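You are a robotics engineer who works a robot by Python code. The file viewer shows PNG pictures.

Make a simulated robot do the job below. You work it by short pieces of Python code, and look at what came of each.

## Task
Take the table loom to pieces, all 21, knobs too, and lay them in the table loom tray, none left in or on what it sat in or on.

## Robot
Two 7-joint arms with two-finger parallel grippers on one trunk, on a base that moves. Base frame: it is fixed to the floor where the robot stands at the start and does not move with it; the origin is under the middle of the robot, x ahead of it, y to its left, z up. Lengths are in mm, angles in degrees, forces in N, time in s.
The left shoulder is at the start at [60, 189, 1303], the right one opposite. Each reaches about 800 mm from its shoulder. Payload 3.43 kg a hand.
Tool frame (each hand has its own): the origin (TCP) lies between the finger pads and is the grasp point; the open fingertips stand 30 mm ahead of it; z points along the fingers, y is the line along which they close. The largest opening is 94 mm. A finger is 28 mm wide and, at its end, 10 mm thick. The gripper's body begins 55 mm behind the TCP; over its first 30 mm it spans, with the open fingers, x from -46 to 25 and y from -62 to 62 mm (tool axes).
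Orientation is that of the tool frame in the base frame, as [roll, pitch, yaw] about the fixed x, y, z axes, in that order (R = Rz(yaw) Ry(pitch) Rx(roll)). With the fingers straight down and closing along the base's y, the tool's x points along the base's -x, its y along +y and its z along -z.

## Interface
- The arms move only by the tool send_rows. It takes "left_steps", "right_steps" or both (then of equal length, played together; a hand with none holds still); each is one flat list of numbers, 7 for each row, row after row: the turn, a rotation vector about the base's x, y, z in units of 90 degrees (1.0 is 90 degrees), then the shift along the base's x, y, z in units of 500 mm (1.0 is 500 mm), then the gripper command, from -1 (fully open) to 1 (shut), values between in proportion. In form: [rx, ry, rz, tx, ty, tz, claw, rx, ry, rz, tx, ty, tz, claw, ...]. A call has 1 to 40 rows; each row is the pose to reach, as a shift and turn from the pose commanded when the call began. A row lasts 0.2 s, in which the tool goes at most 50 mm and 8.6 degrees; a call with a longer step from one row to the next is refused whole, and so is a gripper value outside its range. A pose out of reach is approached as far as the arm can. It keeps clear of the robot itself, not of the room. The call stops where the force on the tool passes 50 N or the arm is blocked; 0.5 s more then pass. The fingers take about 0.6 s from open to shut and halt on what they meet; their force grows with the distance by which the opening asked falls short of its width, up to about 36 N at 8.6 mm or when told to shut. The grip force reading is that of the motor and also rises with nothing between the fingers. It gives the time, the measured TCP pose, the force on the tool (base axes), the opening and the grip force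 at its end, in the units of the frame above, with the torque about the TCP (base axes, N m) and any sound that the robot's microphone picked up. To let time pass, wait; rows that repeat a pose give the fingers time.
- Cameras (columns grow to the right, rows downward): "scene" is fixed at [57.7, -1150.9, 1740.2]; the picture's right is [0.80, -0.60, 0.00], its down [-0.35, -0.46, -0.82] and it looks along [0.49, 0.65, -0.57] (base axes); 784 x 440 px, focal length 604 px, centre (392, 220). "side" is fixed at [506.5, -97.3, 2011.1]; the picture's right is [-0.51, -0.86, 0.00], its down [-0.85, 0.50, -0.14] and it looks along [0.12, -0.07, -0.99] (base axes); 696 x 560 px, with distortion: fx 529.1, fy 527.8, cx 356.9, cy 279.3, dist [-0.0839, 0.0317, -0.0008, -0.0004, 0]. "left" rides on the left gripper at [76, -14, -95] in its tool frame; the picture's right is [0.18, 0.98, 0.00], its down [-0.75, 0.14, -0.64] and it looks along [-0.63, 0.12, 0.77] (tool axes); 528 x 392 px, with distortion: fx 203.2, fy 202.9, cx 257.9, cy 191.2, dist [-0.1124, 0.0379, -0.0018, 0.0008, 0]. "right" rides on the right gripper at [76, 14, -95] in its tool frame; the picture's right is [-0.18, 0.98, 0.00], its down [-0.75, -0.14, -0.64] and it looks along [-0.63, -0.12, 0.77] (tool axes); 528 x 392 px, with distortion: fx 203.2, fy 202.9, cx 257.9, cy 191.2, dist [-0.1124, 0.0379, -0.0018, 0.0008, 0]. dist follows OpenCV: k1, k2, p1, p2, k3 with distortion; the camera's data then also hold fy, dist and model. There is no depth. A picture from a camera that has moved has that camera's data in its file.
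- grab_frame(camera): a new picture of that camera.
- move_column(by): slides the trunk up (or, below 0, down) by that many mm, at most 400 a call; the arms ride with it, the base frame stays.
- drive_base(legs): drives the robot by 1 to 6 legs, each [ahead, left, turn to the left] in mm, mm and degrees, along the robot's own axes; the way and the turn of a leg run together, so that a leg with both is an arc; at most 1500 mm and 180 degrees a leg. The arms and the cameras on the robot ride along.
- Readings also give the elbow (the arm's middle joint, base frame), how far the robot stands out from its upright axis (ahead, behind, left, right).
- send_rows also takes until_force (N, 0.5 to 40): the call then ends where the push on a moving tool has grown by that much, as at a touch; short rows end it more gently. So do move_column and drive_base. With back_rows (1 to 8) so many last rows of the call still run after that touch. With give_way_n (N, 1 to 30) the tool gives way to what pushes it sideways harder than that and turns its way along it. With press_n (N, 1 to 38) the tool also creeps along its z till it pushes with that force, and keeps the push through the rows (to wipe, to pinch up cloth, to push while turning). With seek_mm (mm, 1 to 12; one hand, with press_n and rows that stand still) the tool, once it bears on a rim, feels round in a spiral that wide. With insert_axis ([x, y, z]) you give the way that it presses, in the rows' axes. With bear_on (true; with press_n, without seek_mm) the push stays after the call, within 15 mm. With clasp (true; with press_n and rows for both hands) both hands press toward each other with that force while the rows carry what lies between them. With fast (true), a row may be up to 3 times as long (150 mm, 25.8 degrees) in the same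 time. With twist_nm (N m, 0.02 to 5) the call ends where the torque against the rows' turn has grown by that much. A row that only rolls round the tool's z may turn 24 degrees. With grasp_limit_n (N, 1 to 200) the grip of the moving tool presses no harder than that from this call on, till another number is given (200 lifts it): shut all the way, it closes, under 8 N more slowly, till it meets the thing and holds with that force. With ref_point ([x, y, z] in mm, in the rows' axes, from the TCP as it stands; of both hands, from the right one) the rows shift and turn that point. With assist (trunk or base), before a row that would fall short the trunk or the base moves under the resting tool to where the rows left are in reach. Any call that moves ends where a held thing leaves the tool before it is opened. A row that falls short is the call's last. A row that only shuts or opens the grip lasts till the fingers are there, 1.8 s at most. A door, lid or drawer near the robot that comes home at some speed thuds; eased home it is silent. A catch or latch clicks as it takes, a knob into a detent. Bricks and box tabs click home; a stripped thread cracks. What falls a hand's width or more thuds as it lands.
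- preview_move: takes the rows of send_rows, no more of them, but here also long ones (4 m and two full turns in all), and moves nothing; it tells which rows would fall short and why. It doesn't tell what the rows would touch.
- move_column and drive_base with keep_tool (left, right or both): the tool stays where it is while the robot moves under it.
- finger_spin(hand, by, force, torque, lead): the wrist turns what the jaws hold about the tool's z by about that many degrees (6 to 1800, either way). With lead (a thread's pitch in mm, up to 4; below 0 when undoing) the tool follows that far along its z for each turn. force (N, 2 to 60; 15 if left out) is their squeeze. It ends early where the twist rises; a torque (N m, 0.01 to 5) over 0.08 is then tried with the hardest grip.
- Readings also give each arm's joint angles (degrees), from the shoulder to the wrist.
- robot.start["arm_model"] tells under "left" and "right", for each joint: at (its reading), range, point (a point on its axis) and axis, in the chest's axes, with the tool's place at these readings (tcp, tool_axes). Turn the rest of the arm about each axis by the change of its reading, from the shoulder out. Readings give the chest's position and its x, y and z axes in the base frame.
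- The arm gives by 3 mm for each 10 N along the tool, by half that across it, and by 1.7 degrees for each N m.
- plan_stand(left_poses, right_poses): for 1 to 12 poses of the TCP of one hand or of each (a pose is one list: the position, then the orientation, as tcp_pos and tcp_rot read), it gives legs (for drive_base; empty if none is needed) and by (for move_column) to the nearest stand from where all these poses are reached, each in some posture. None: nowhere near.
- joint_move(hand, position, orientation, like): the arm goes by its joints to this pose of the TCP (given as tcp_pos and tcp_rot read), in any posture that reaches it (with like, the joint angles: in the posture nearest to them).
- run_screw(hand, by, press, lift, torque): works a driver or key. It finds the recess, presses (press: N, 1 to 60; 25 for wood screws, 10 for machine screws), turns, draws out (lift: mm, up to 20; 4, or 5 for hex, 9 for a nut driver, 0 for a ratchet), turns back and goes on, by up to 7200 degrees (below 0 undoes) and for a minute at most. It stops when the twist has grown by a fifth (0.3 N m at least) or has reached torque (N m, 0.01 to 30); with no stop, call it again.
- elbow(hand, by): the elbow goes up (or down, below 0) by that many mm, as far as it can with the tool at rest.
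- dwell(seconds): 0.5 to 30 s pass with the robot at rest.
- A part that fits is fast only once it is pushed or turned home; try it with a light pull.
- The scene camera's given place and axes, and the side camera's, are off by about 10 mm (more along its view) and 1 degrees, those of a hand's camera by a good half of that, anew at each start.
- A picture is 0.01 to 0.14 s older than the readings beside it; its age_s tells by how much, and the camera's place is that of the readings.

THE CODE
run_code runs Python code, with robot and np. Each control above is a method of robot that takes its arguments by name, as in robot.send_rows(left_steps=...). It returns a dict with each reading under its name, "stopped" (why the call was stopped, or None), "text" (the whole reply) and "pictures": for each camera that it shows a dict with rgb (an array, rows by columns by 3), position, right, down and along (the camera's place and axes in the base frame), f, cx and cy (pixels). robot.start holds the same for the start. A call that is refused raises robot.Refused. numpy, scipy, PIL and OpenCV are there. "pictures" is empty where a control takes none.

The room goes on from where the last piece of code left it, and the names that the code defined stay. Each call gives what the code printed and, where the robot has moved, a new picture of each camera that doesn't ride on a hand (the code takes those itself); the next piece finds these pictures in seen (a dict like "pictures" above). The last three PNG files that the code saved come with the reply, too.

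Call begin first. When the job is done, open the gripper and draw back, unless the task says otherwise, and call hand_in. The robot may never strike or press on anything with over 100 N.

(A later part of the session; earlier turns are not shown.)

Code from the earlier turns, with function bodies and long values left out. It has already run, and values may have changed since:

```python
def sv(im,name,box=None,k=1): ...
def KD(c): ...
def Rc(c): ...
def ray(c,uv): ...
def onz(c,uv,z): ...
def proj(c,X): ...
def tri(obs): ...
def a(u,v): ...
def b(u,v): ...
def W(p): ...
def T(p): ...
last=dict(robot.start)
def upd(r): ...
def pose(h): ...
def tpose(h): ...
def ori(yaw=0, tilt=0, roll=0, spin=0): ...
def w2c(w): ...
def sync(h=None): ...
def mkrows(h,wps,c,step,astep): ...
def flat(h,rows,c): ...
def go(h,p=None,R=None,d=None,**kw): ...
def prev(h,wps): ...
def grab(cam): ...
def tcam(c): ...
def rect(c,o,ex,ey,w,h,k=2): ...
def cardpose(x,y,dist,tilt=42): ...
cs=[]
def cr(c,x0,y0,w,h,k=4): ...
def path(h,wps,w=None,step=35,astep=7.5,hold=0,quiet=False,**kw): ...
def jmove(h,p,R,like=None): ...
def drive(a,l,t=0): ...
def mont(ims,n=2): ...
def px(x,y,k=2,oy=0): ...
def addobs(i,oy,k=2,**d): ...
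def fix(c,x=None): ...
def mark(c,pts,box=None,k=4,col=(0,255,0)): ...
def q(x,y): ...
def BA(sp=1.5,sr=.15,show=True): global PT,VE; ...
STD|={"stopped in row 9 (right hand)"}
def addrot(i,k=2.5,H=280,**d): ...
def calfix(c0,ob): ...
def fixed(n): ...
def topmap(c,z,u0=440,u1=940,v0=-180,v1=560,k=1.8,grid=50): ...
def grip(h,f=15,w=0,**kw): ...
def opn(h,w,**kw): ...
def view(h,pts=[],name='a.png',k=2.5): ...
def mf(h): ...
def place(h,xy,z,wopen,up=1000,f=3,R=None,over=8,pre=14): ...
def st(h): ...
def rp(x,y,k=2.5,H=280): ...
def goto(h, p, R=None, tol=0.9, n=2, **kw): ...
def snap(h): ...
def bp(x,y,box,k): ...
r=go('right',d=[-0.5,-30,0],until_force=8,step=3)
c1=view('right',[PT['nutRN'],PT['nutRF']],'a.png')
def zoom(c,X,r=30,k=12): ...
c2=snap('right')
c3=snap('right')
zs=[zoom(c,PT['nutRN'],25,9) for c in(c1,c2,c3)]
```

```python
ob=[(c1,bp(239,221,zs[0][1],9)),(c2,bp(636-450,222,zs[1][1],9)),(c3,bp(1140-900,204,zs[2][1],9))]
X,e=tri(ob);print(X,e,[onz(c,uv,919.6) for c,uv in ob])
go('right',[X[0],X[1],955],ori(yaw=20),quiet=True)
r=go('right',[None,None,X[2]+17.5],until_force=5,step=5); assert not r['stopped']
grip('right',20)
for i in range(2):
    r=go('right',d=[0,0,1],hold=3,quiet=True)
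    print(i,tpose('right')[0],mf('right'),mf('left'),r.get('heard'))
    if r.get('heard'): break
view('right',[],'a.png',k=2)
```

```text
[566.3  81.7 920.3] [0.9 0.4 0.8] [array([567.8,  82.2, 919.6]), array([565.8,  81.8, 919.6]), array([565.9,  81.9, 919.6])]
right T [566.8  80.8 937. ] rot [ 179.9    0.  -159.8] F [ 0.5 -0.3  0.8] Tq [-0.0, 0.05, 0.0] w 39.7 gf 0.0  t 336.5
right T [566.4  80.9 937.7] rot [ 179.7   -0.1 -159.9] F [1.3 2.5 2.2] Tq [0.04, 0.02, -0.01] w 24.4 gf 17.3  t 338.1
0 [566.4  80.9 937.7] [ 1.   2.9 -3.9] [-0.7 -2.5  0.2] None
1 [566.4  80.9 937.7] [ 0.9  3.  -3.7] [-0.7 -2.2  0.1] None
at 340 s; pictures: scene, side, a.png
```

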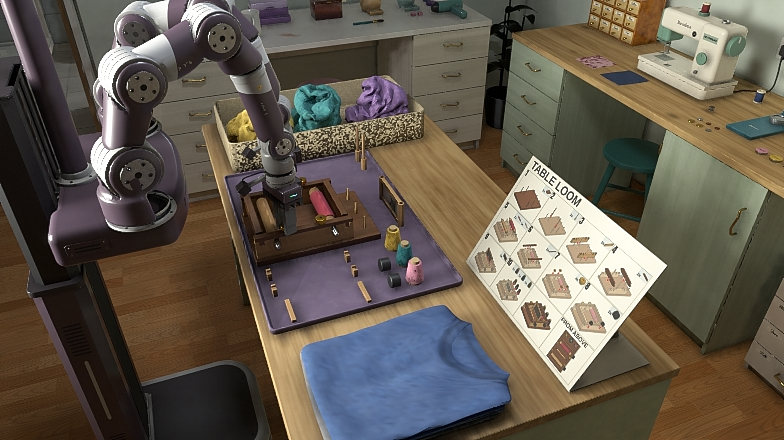

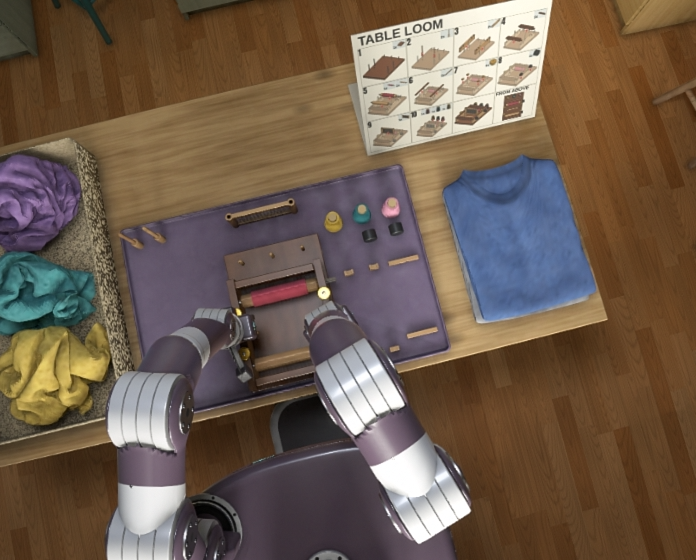

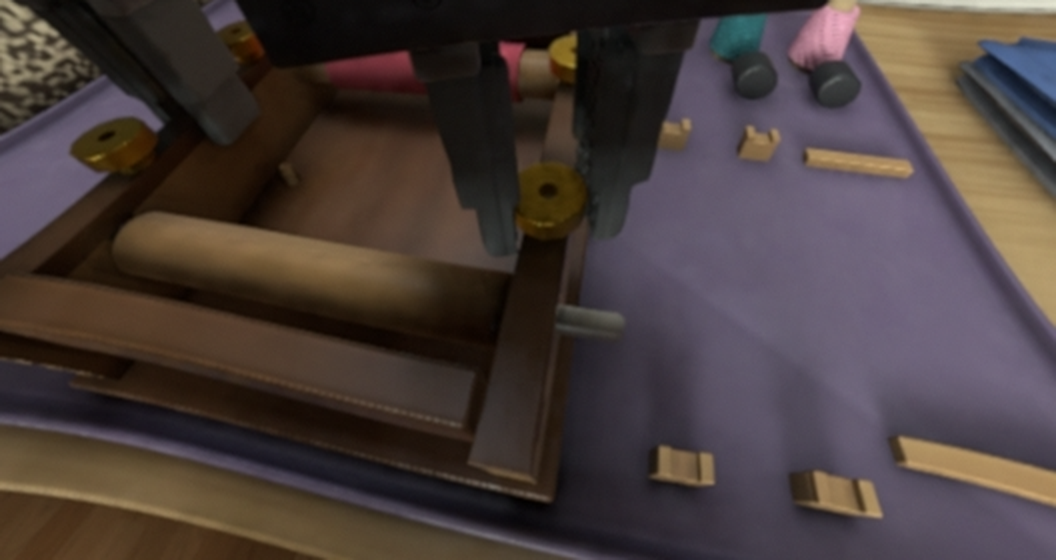

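```python
go('right',d=[0,0.3,-1.5],hold=3)
def spin(h,by,lead=-1,force=15,**kw):
    r=upd(robot.finger_spin(hand=h,by=by,force=force,lead=lead,**kw)); sync(h)
    print([l for l in r['text'].split('\n') if l.split(':')[0] not in STD]); st(h); return r
r=spin('right',-360)
view('right',[],'a.png',k=2)
```

```text
right T [566.4  80.9 937.7] rot [ 179.7   -0.1 -159.7] F [ 1.2  1.3 -0.7] Tq [0.02, -0.0, 0.06] w 24.4 gf 17.1  t 340.8
['fingers rolled: -360.0', 'strokes: 5']
right T [566.4  82.1 937.5] rot [-179.8    0.1 -161.2] F [ 0.2 -0.2  0.1] Tq [0.0, -0.01, 0.01] w 38.5 gf 0.0  t 379.0
at 379 s; pictures: scene, side, a.png
```

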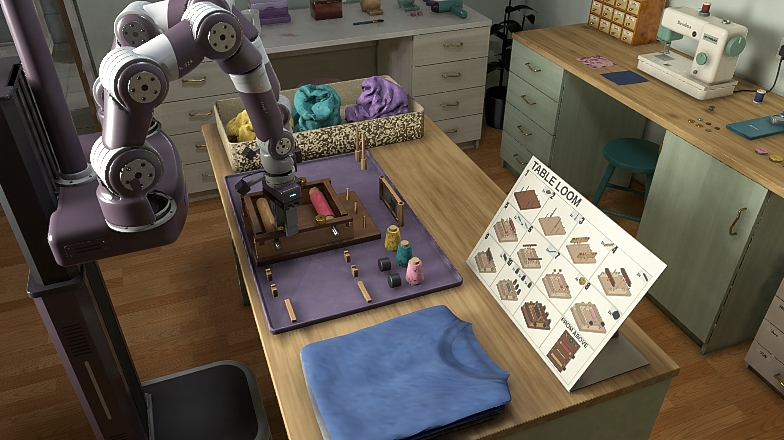

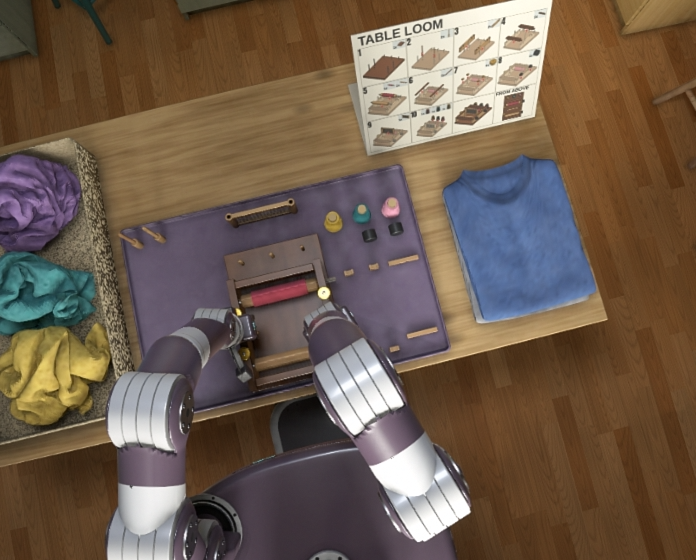

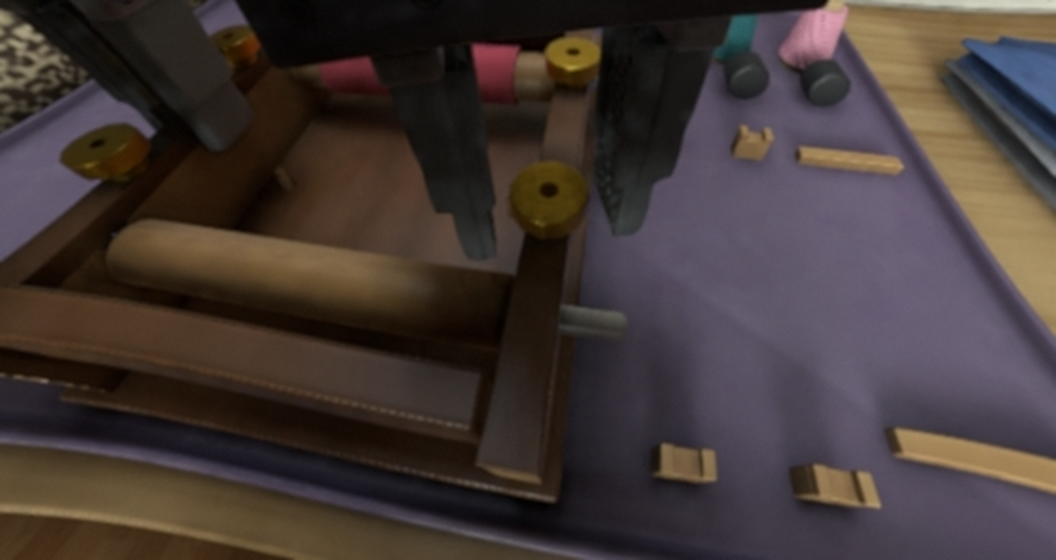

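```python
import datetime
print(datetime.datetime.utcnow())
r=spin('right',-1440)
view('right',[],'a.png',k=2)
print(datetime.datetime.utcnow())
```

```text
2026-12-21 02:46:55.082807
['fingers rolled: -1050.0', 'strokes: 7']
right T [567.   82.6 940.3] rot [-179.5    0.3  -11.1] F [0.3 0.5 0.2] Tq [0.02, -0.0, -0.01] w 38.5 gf 0.1  t 450.6
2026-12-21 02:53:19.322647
at 451 s; pictures: scene, side, a.png
```

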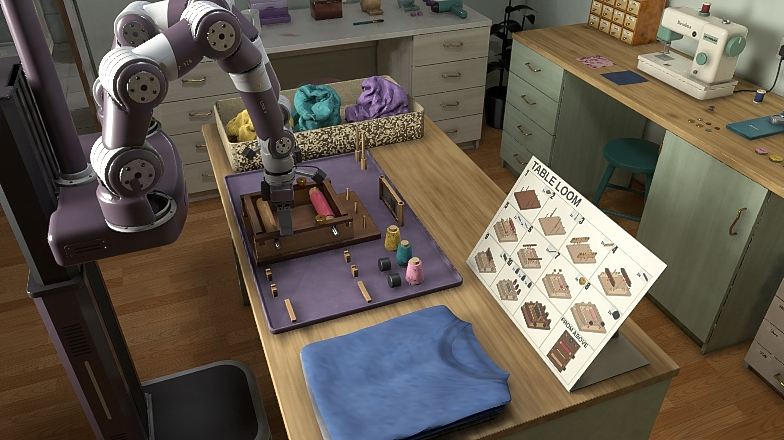

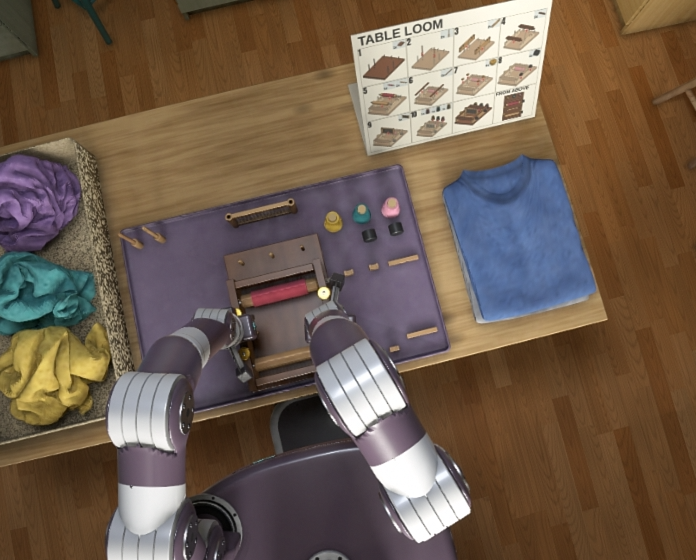

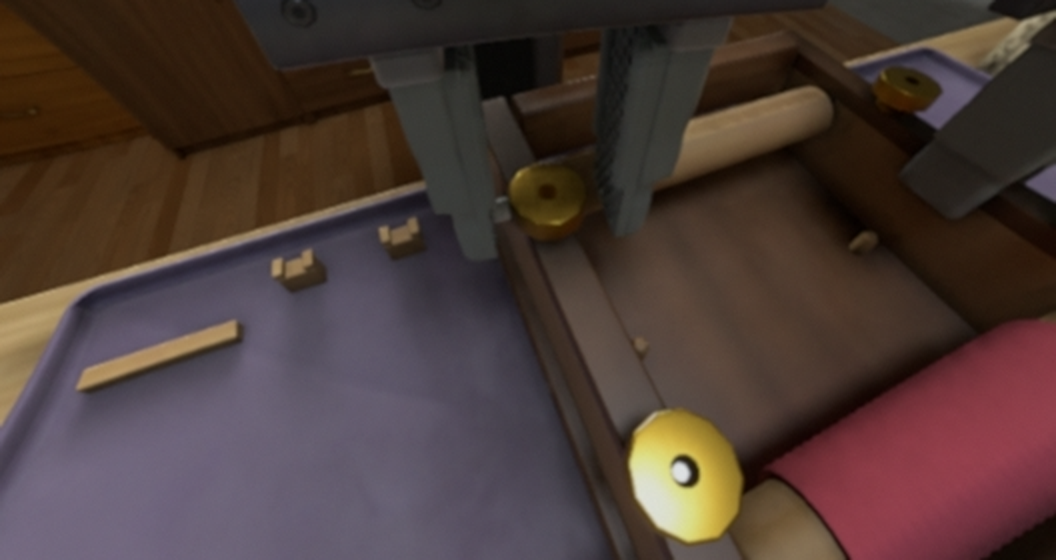

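```python
print(r['stopped'])
r=spin('right',-1080)
view('right',[],'a.png',k=2)
```

```text
None
['fingers rolled: -170.0', 'strokes: 2', 'stopped: it has come off its thread and is still held']
right T [566.8  82.3 946.2] rot [180.    0.2 -21. ] F [ 0.   0.3 -1. ] Tq [0.02, 0.02, -0.02] w 24.5 gf 13.8 STOP t 466.2
at 466 s; pictures: scene, side, a.png
```

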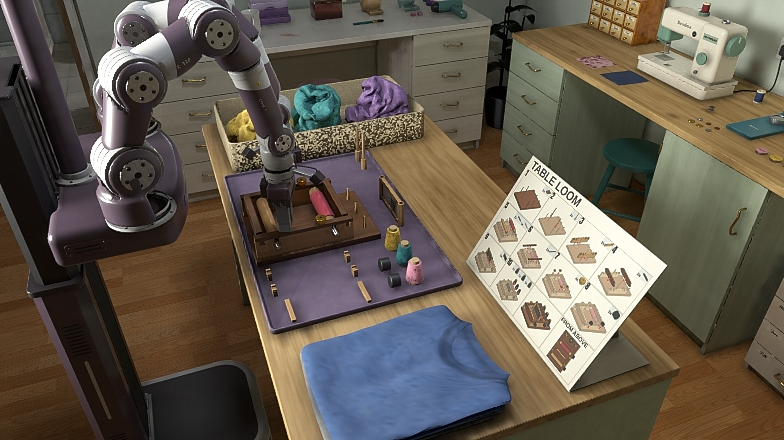

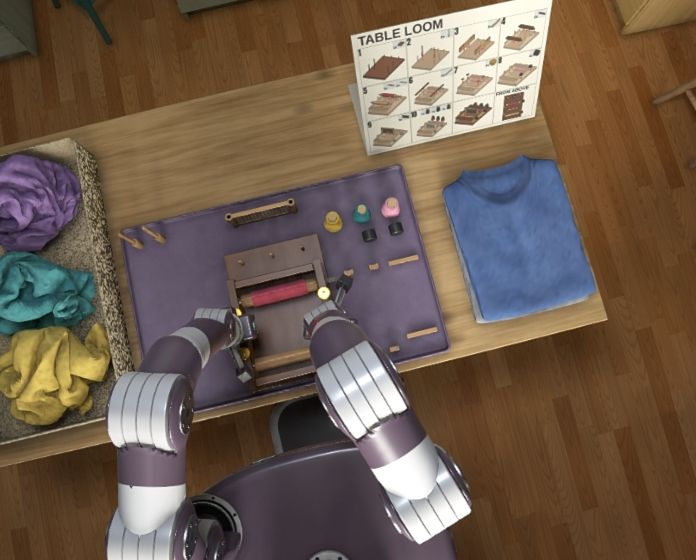

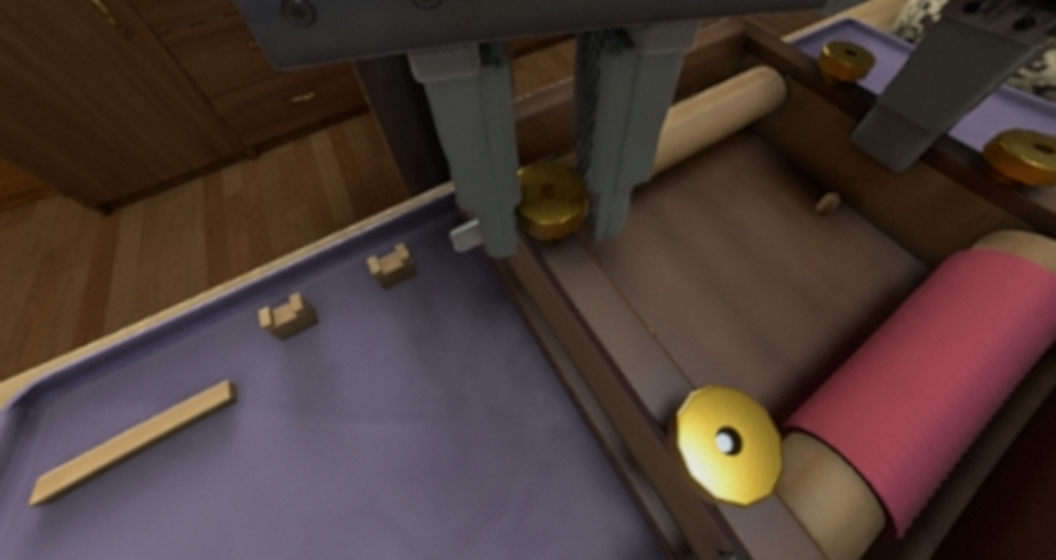

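```python
r=go('right',d=[0,0,20],w=0,until_force=5,step=4,grasp_limit_n=15); assert not r['stopped']
go('right',[None,None,985],quiet=True)
go('right',[755,0,970],ori(yaw=90),quiet=True)
place('right',(755,0),859.5,34,up=975,over=5)
view('right',[],'b.png',k=2)
go('right',[650,82,975],ori(yaw=135),w=40,quiet=True)
go('right',[650,82,960],hold=1);c2=snap('right')
go('right',R=ori(yaw=45),hold=1,quiet=True);c1=snap('right')
go('right',R=ori(yaw=-45),hold=1);c3=snap('right')
zs=[zoom(c,[650,82,920],25,9) for c in(c1,c2,c3)]
sv(mont([z[0] for z in zs],3),'a.png')
```

```text
right T [565.9  81.8 966.2] rot [180.    0.2 -21. ] F [-0.7 -0.5 -0.7] Tq [0.02, 0.02, 0.0] w 24.5 gf 13.7  t 467.6
  >> ["stopped in row 7 (right hand): the force on the tool changed by as much as was asked; the commanded pose now lies on the row's line, as far along as the tool got"]
right T [754.2  -0.4 857.6] rot [-179.9    0.3  -90.1] F [0.4 0.  0.3] Tq [-0.01, 0.04, 0.0] w 24.5 gf 13.7 STOP t 474.5
right T [650.   83.8 959. ] rot [180.   -0.5 -45.1] F [ 0.4  0.  -0.7] Tq [0.0, -0.01, 0.01] w 40.4 gf 0.1  t 479.8
right T [649.7  82.3 960. ] rot [-179.8   -0.4  134.6] F [-0.   0.1 -1. ] Tq [-0.02, 0.02, -0.01] w 40.4 gf 0.2  t 485.4
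at 485 s; pictures: scene, side, b.png, a.png
```

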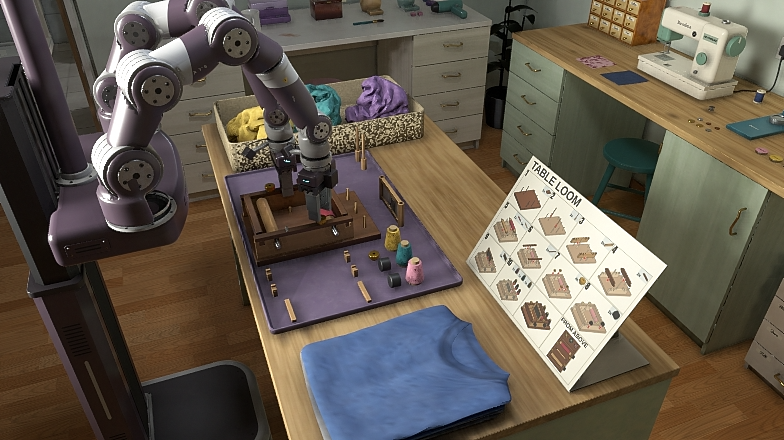

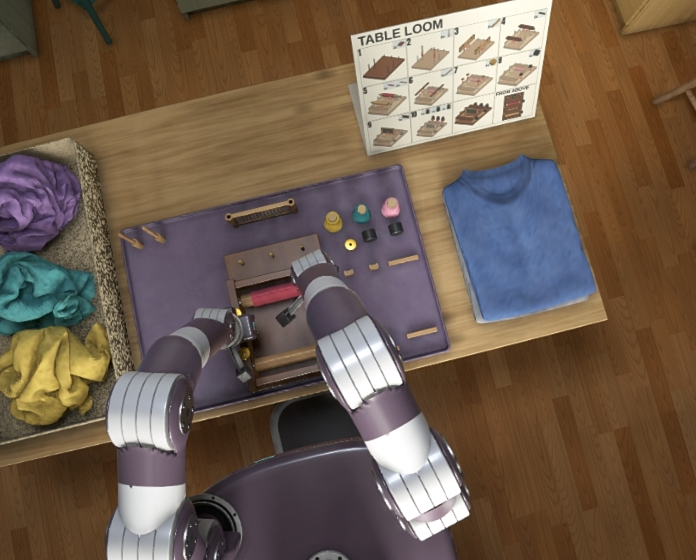

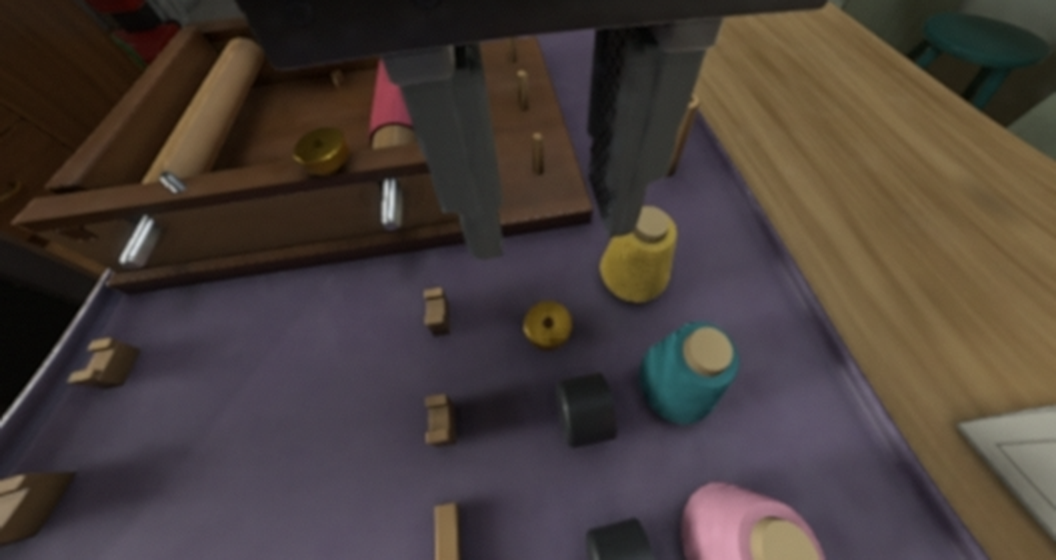

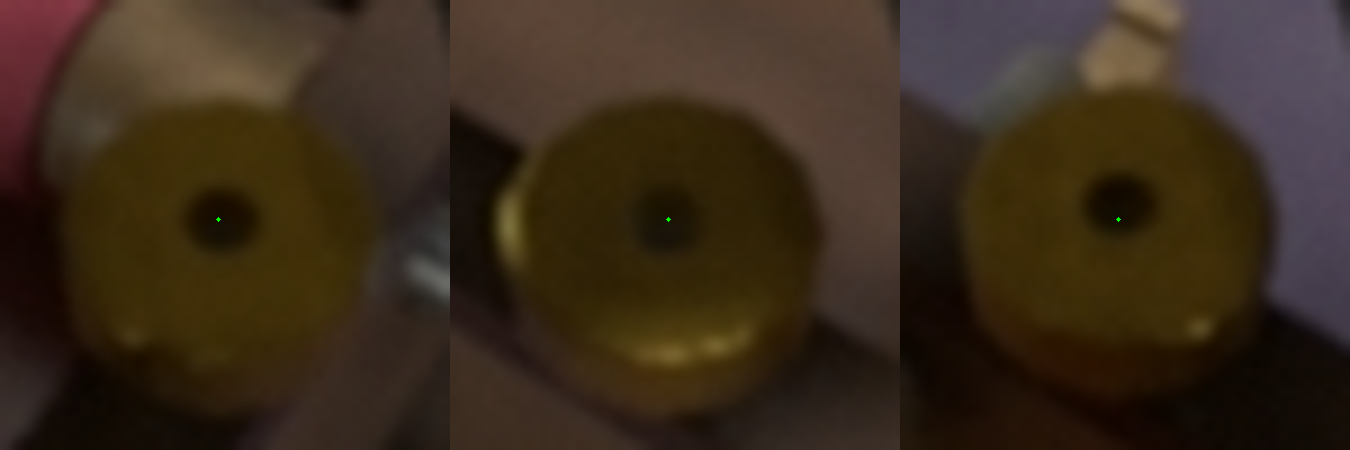

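```python
ob=[(c1,bp(222,219,zs[0][1],9)),(c2,bp(666-450,220,zs[1][1],9)),(c3,bp(1120-900,204,zs[2][1],9))]
X,e=tri(ob);print(X,e)
go('right',[X[0],X[1],955],ori(yaw=20),quiet=True)
r=go('right',[None,None,X[2]+17],until_force=5,step=5); assert not r['stopped']
grip('right',15)
r=spin('right',-1800)
```

```text
[650.1  81.4 920.9] [0.4 0.1 0.3]
right T [651.4  82.  937.8] rot [-180.    -0.4 -159.9] F [0.9 0.3 1.1] Tq [-0.05, -0.01, -0.02] w 40.4 gf 0.0  t 488.8
right T [651.4  82.4 938.1] rot [-179.9   -0.3 -159.8] F [-0.4 -2.2  2.1] Tq [-0.07, -0.01, 0.0] w 24.7 gf 12.7  t 490.3
['fingers rolled: -861.0', 'strokes: 7']
right T [649.6  82.6 942.5] rot [179.5  -0.7 -19.6] F [ 0.3 -0.2  0. ] Tq [0.01, -0.01, 0.0] w 38.3 gf 0.0  t 554.0
at 554 s; pictures: scene, side
```

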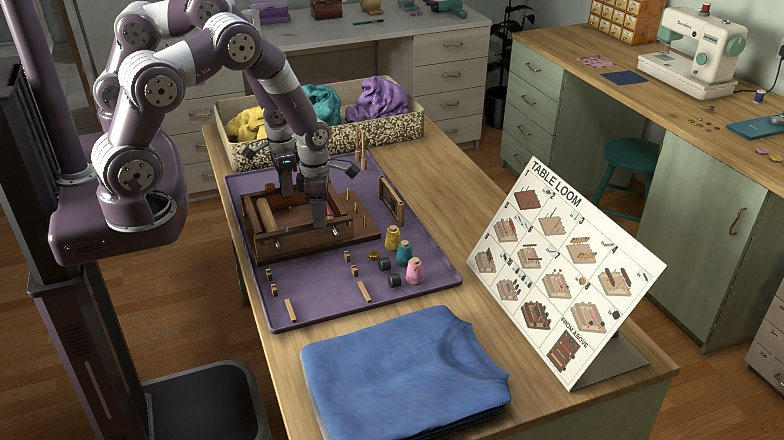

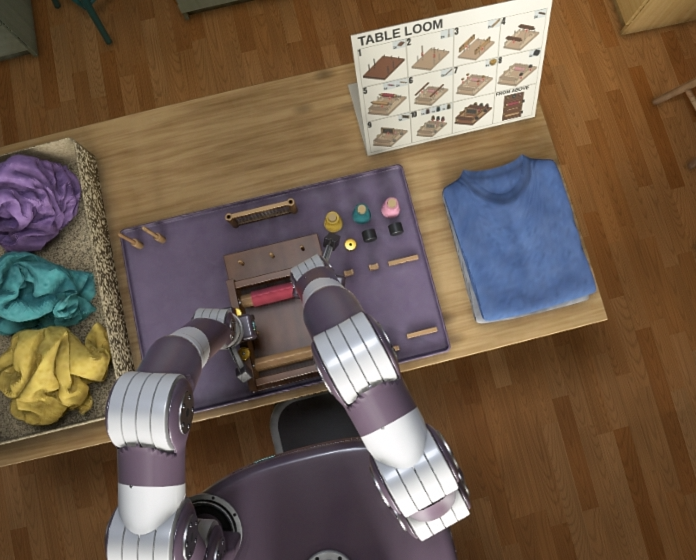

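```python
r=spin('right',-1440)
view('right',[],'a.png',k=2)
```

```text
['fingers rolled: -720.0', 'strokes: 5', 'stopped: it has come off its thread and is still held']
right T [650.6  83.4 948.8] rot [179.8  -0.9 -19.3] F [-0.6 -0.2 -0.2] Tq [-0.01, 0.02, -0.02] w 24.3 gf 13.4 STOP t 607.8
at 608 s; pictures: scene, side, a.png
```

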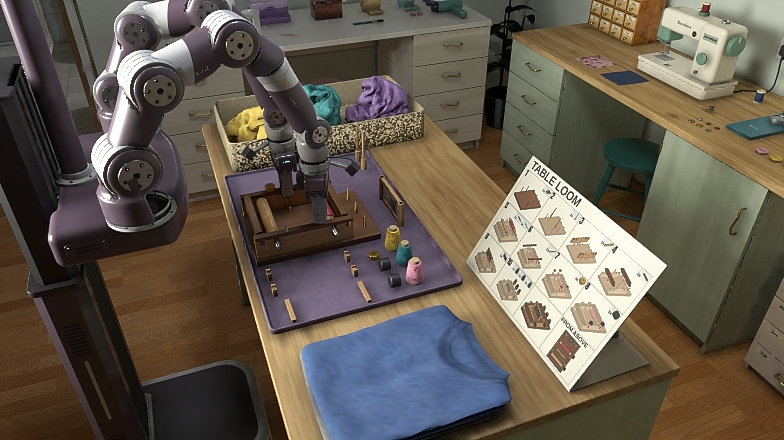

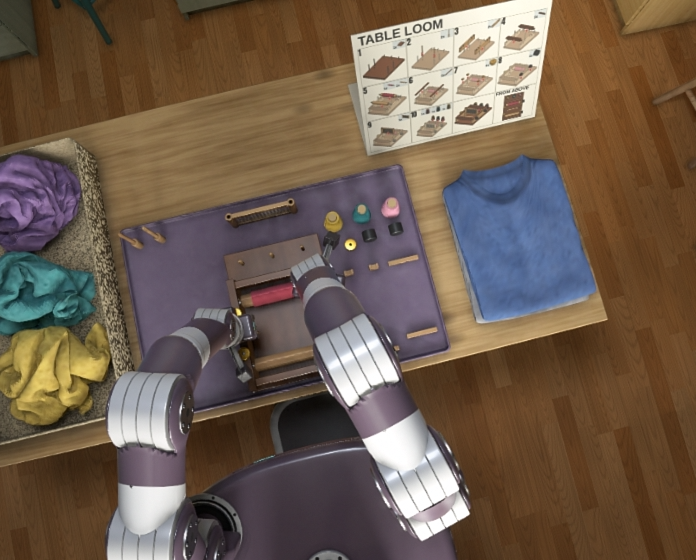

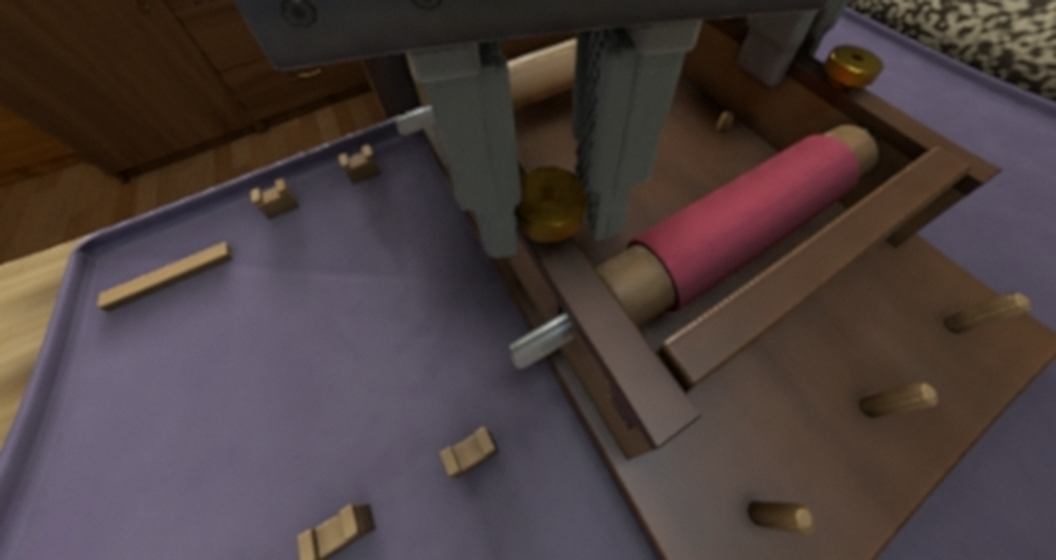

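```python
r=go('right',d=[0,0,20],w=0,until_force=5,step=4,grasp_limit_n=15); assert not r['stopped']
go('right',[None,None,985],quiet=True)
go('right',[755,37,970],ori(yaw=90),quiet=True)
assert place('right',(755,37),860,34,up=975,over=5)
view('right',[],'b.png',k=2)
go('right',[609,83,975],ori(),w=34,quiet=True)
go('right',[609,83,945],quiet=True)
r=go('right',[609,83,918],until_force=5,step=8); assert not r['stopped']
grip('right',20)
opn('left',40)
go('left',d=[0,0,45],step=12,quiet=True)
def nutviews(h,xy,yaws):
    global cs,zs
    cs=[]
    go(h,[*xy,962],quiet=True)
    for y in yaws:
        go(h,[*xy,960],R=ori(yaw=y),hold=1,quiet=True);cs.append(snap(h))
    zs=[zoom(c,[*xy,920],25,9) for c in cs]
    sv(mont([z[0] for z in zs],3),'a.png'); st(h)
nutviews('left',(567.5,271),(45,-45,-135))
```

```text
right T [650.   82.7 970.9] rot [179.9  -0.9 -19.3] F [-0.2 -0.4  0.4] Tq [-0.01, 0.03, 0.0] w 24.3 gf 13.4  t 609.3
  >> ["stopped in row 7 (right hand): the force on the tool changed by as much as was asked; the commanded pose now lies on the row's line, as far along as the tool got"]
right T [753.7  35.3 860.1] rot [-179.8    0.   -89.8] F [-0.7  0.2  0.6] Tq [0.05, 0.01, -0.01] w 24.3 gf 13.4 STOP t 615.9
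right T [610.5  84.3 916. ] rot [-179.9   -0.1  179.8] F [ 0.4 -0.1  0.2] Tq [0.02, 0.01, -0.02] w 34.7 gf 0.0  t 623.7
right T [610.4  82.9 917.4] rot [180.   -0.1 179.9] F [-0.7 -4.4  0.1] Tq [-0.05, -0.04, -0.04] w 15.8 gf 17.8  t 625.3
left T [609.5 272.2 919.2] rot [180.   -0.2 180. ] F [-0.4 -0.2  0.3] Tq [-0.05, 0.0, -0.03] w 39.6 gf 0.1  t 626.3
left T [567.4 271.6 961.1] rot [-179.8    0.    44.7] F [-1.1 -0.1 -0.1] Tq [-0.02, 0.01, 0.01] w 39.6 gf 0.0  t 635.4
at 635 s; pictures: scene, side, b.png, a.png
```

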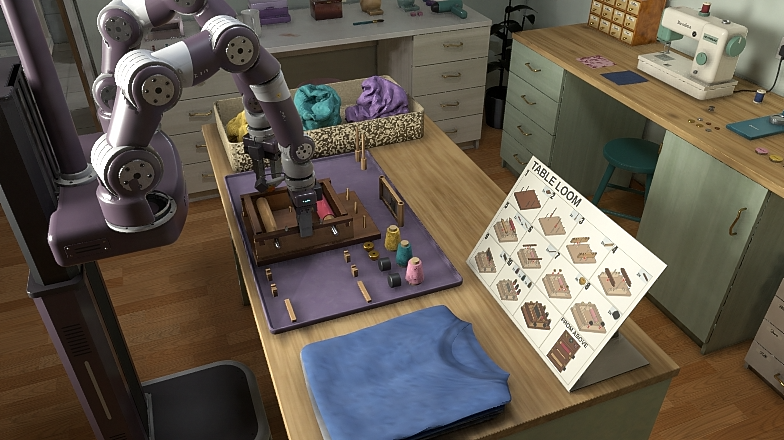

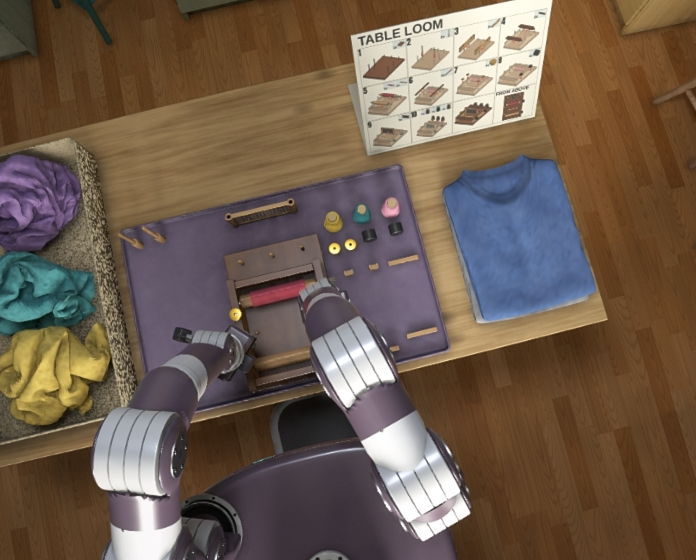

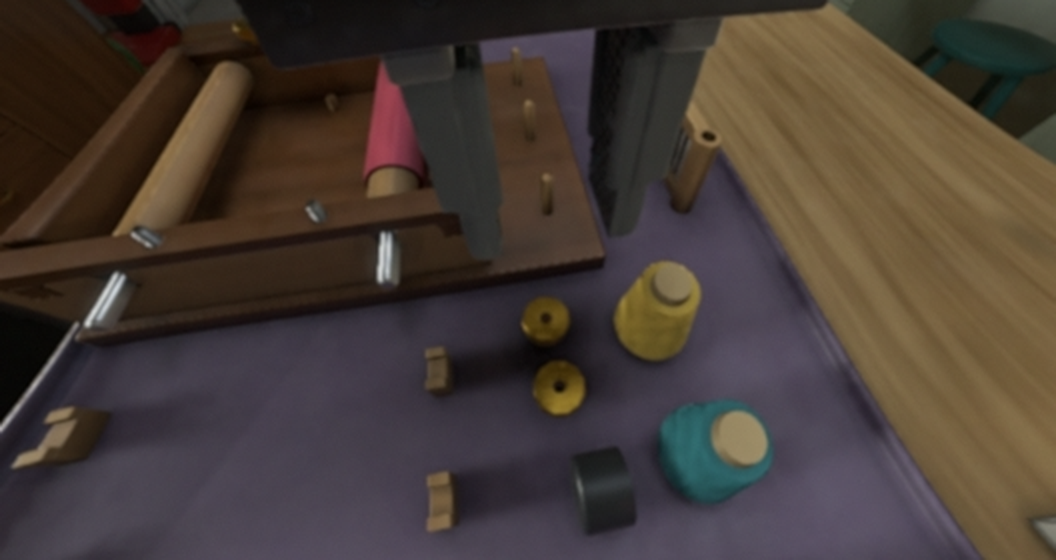

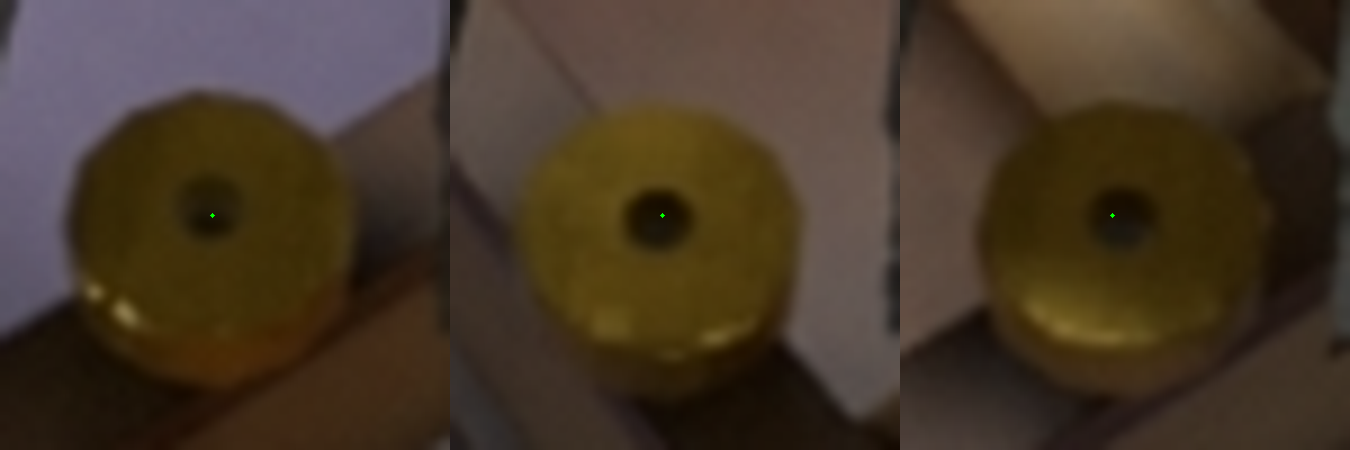

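```python
def nutX(pp):
    X,e=tri([(c,bp(x-450*i,y,zs[i][1],9)) for i,(c,(x,y)) in enumerate(zip(cs,pp))]);print(X,e);return X
X=nutX([(211,207),(658,220),(1122,217)])
go('left',[X[0],X[1],955],ori(yaw=-125),quiet=True)
r=go('left',[None,None,X[2]+17],until_force=5,step=5); assert not r['stopped']
grip('left',15)
r=spin('left',-1800)
view('left',[],'a.png',k=2)
```

```text
[567.3 271.7 920.4] [0.4 0.2 0.3]
left T [567.9 271.1 937.7] rot [-179.9    0.    54.9] F [ 1.1  0.3 -0.7] Tq [-0.02, 0.02, -0.03] w 39.6 gf 0.0  t 637.5
left T [568.  271.8 938.3] rot [-179.9   -0.1   54.9] F [-1.8  0.8  0.6] Tq [0.11, 0.13, 0.03] w 25.8 gf 14.0  t 639.1
['fingers rolled: -981.0', 'strokes: 7']
left T [567.1 270.4 942.5] rot [-179.8    0.5  -44.2] F [0.4 0.2 0. ] Tq [0.0, -0.01, -0.01] w 40.6 gf 0.1  t 705.2
at 705 s; pictures: scene, side, a.png
```

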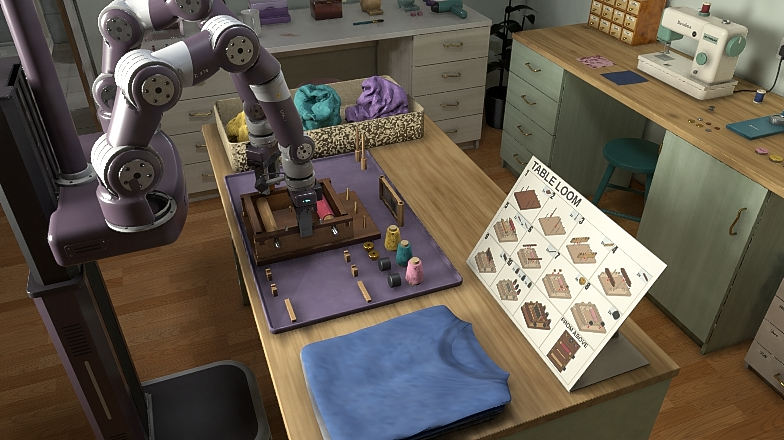

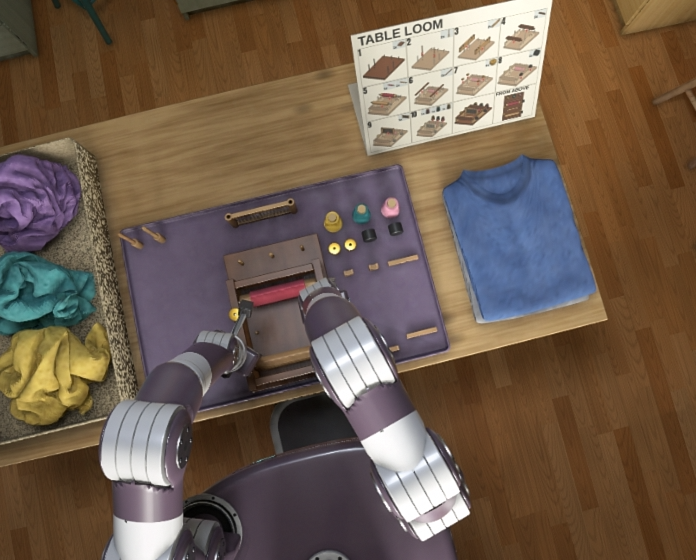

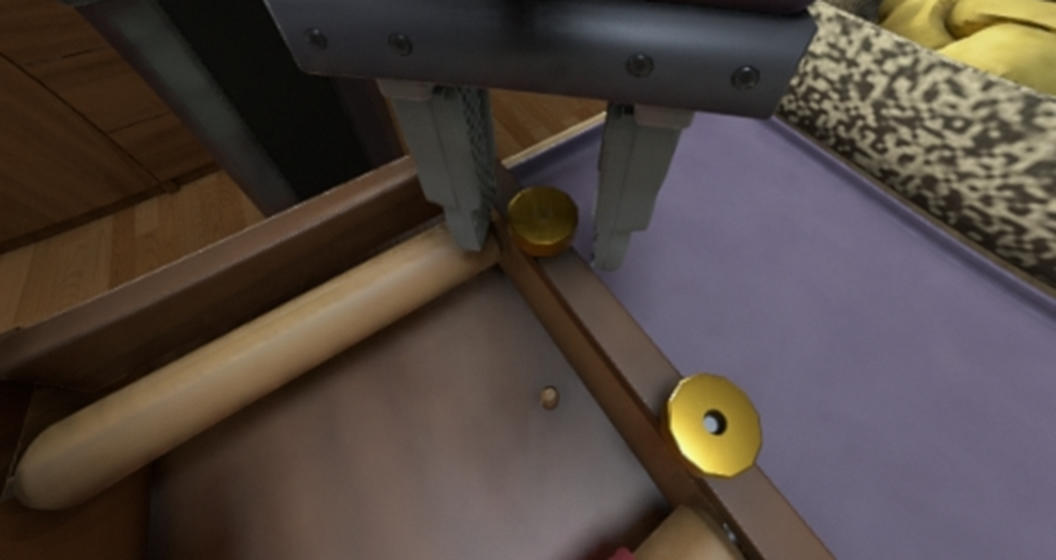

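```python
r=spin('left',-1440)
view('left',[],'a.png',k=2)
print(last['left_joint angles'])
```

```text
['fingers rolled: -530.0', 'strokes: 4', 'stopped: it has come off its thread and is still held']
left T [568.6 272.5 949.8] rot [179.9   0.2 -54.1] F [-0.3 -0.8  0. ] Tq [-0.02, -0.01, 0.01] w 24.7 gf 13.6 STOP t 745.6
[-18.7, 16.7, 39.8, 106.7, -0.3, 16.9, 144.7]
at 746 s; pictures: scene, side, a.png
```

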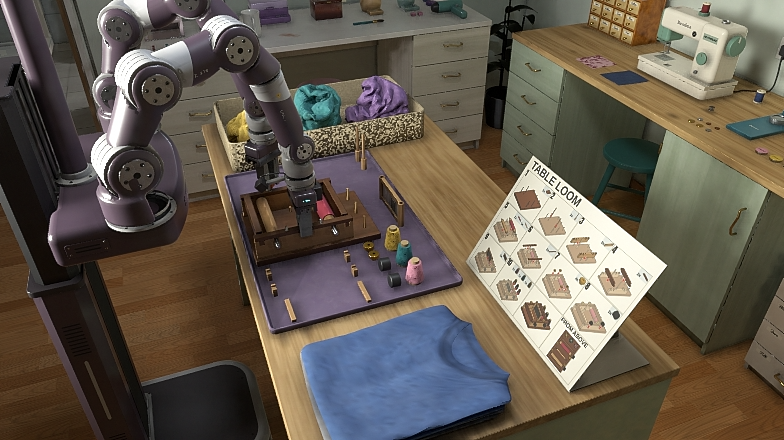

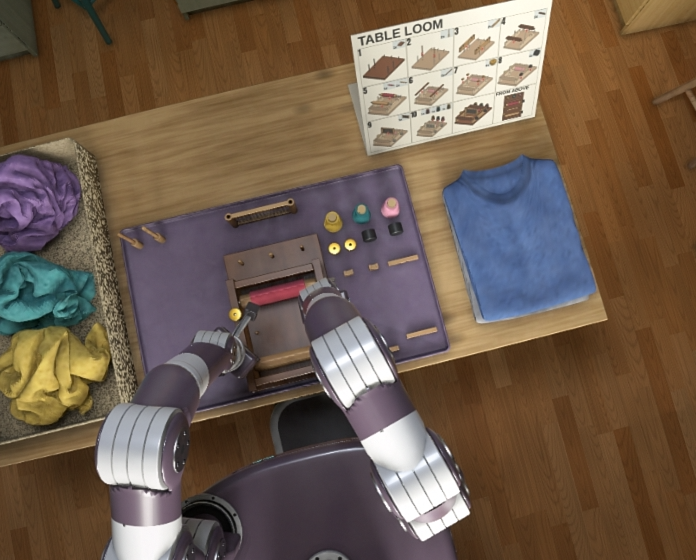

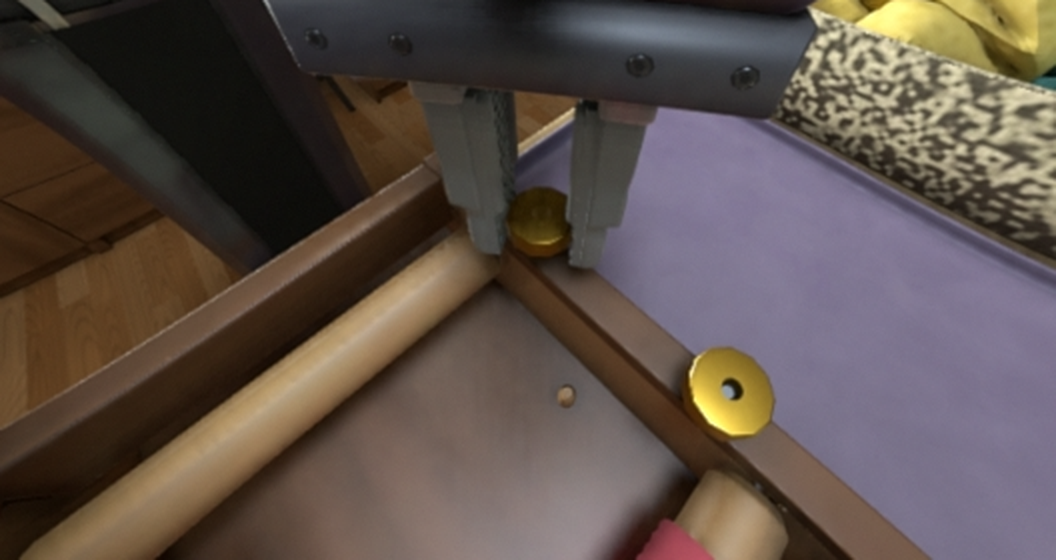

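```python
r=go('left',d=[0,0,20],w=0,until_force=5,step=4,grasp_limit_n=15); assert not r['stopped']
go('left',[None,None,985],quiet=True)
path('left',[([640,350,985],ori(yaw=70)),([790,345,950],ori())],quiet=True)
assert place('left',(790,345),860,36,up=965,over=5)
view('left',[],'b.png',k=2)
go('left',[651,271.5,975],w=40,quiet=True)
nutviews('left',(651,271.5),(45,-45,-135))
```

```text
left T [566.9 273.1 970.2] rot [179.9   0.2 -54.1] F [-0.9 -0.2 -1.4] Tq [-0.04, -0.02, -0.01] w 24.7 gf 13.3  t 747.0
  >> ["stopped in row 7 (left hand): the force on the tool changed by as much as was asked; the commanded pose now lies on the row's line, as far along as the tool got"]
left T [789.3 345.9 860.6] rot [-180.     0.  -179.7] F [0.1 0.9 1. ] Tq [0.03, -0.02, 0.01] w 24.7 gf 13.6 STOP t 755.3
left T [651.5 270.9 959.3] rot [-179.8    0.3   44.5] F [-0.8  0.3 -0.2] Tq [0.0, 0.02, 0.02] w 40.4 gf 0.1  t 767.3
at 767 s; pictures: scene, side, b.png, a.png
```

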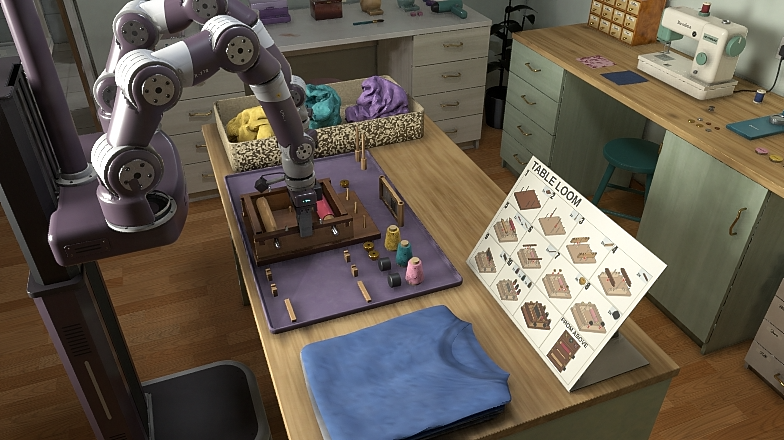

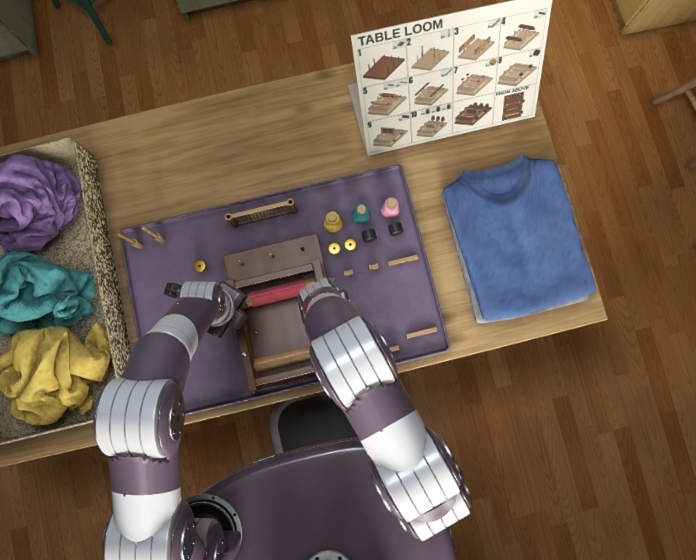

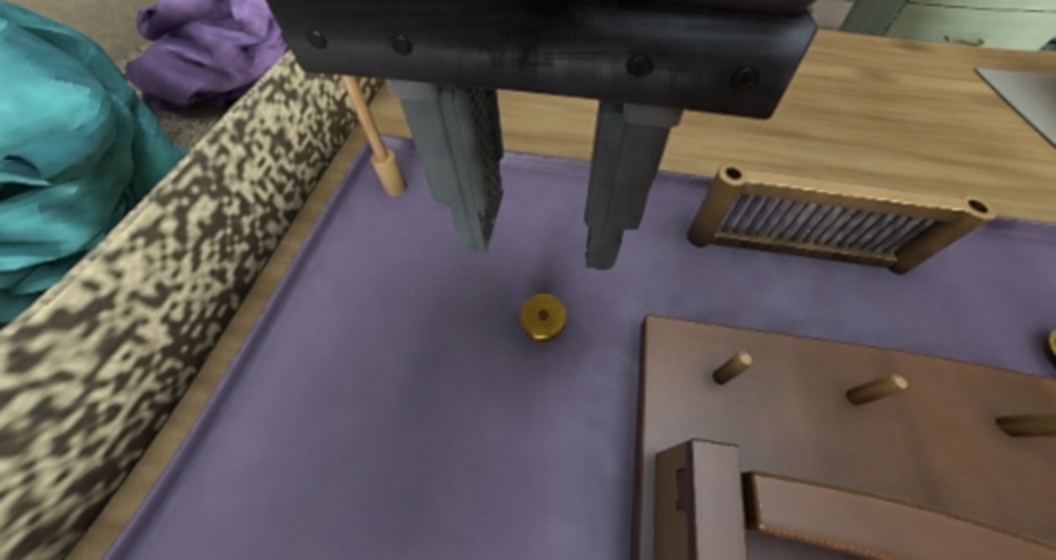

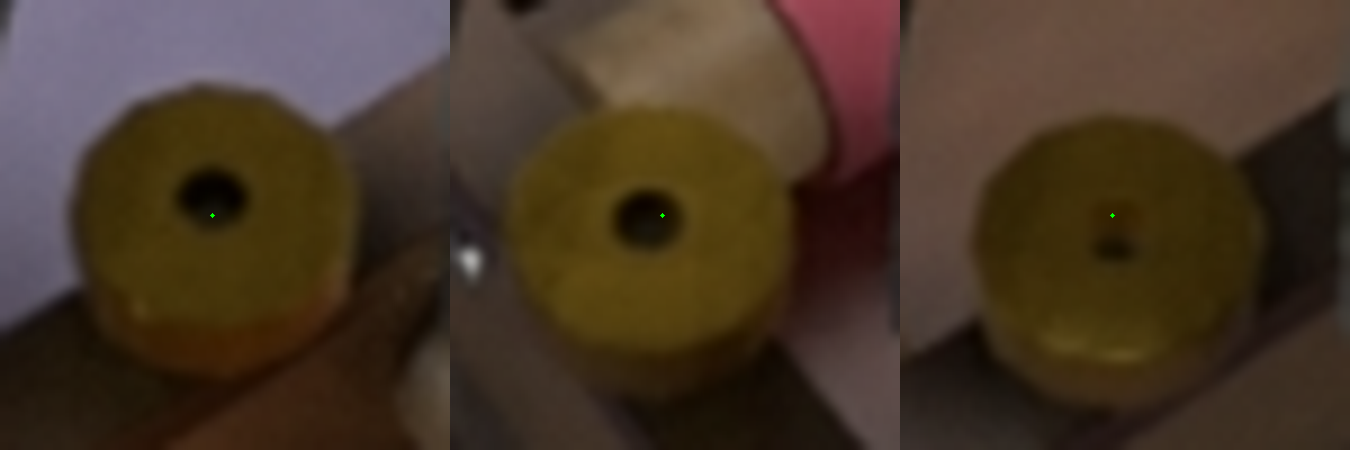

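```python
X=nutX([(213,199),(648,220),(1115,231)])
go('left',[X[0],X[1],955],ori(yaw=-125),quiet=True)
r=go('left',[None,None,X[2]+17],until_force=5,step=5); assert not r['stopped']
grip('left',15)
r=spin('left',-1800)
view('left',[],'a.png',k=1.5)
```

```text
[651.7 272.8 919.9] [0.3 0.3 0.1]
left T [651.5 273.2 936.4] rot [-179.9    0.3   54.5] F [-0.7  0.3  0.6] Tq [0.01, -0.01, 0.03] w 40.4 gf 0.0  t 769.2
left T [651.7 273.3 936.8] rot [-179.8    0.    55.1] F [ 0.4  2.5 -0.4] Tq [0.02, -0.08, -0.02] w 26.0 gf 12.7  t 770.9
['fingers rolled: -981.0', 'strokes: 7']
left T [651.1 272.8 939.2] rot [-179.8   -0.4  -44.6] F [-0.9  0.3  0. ] Tq [-0.01, -0.03, 0.01] w 40.6 gf 0.1  t 837.1
at 837 s; pictures: scene, side, a.png
```

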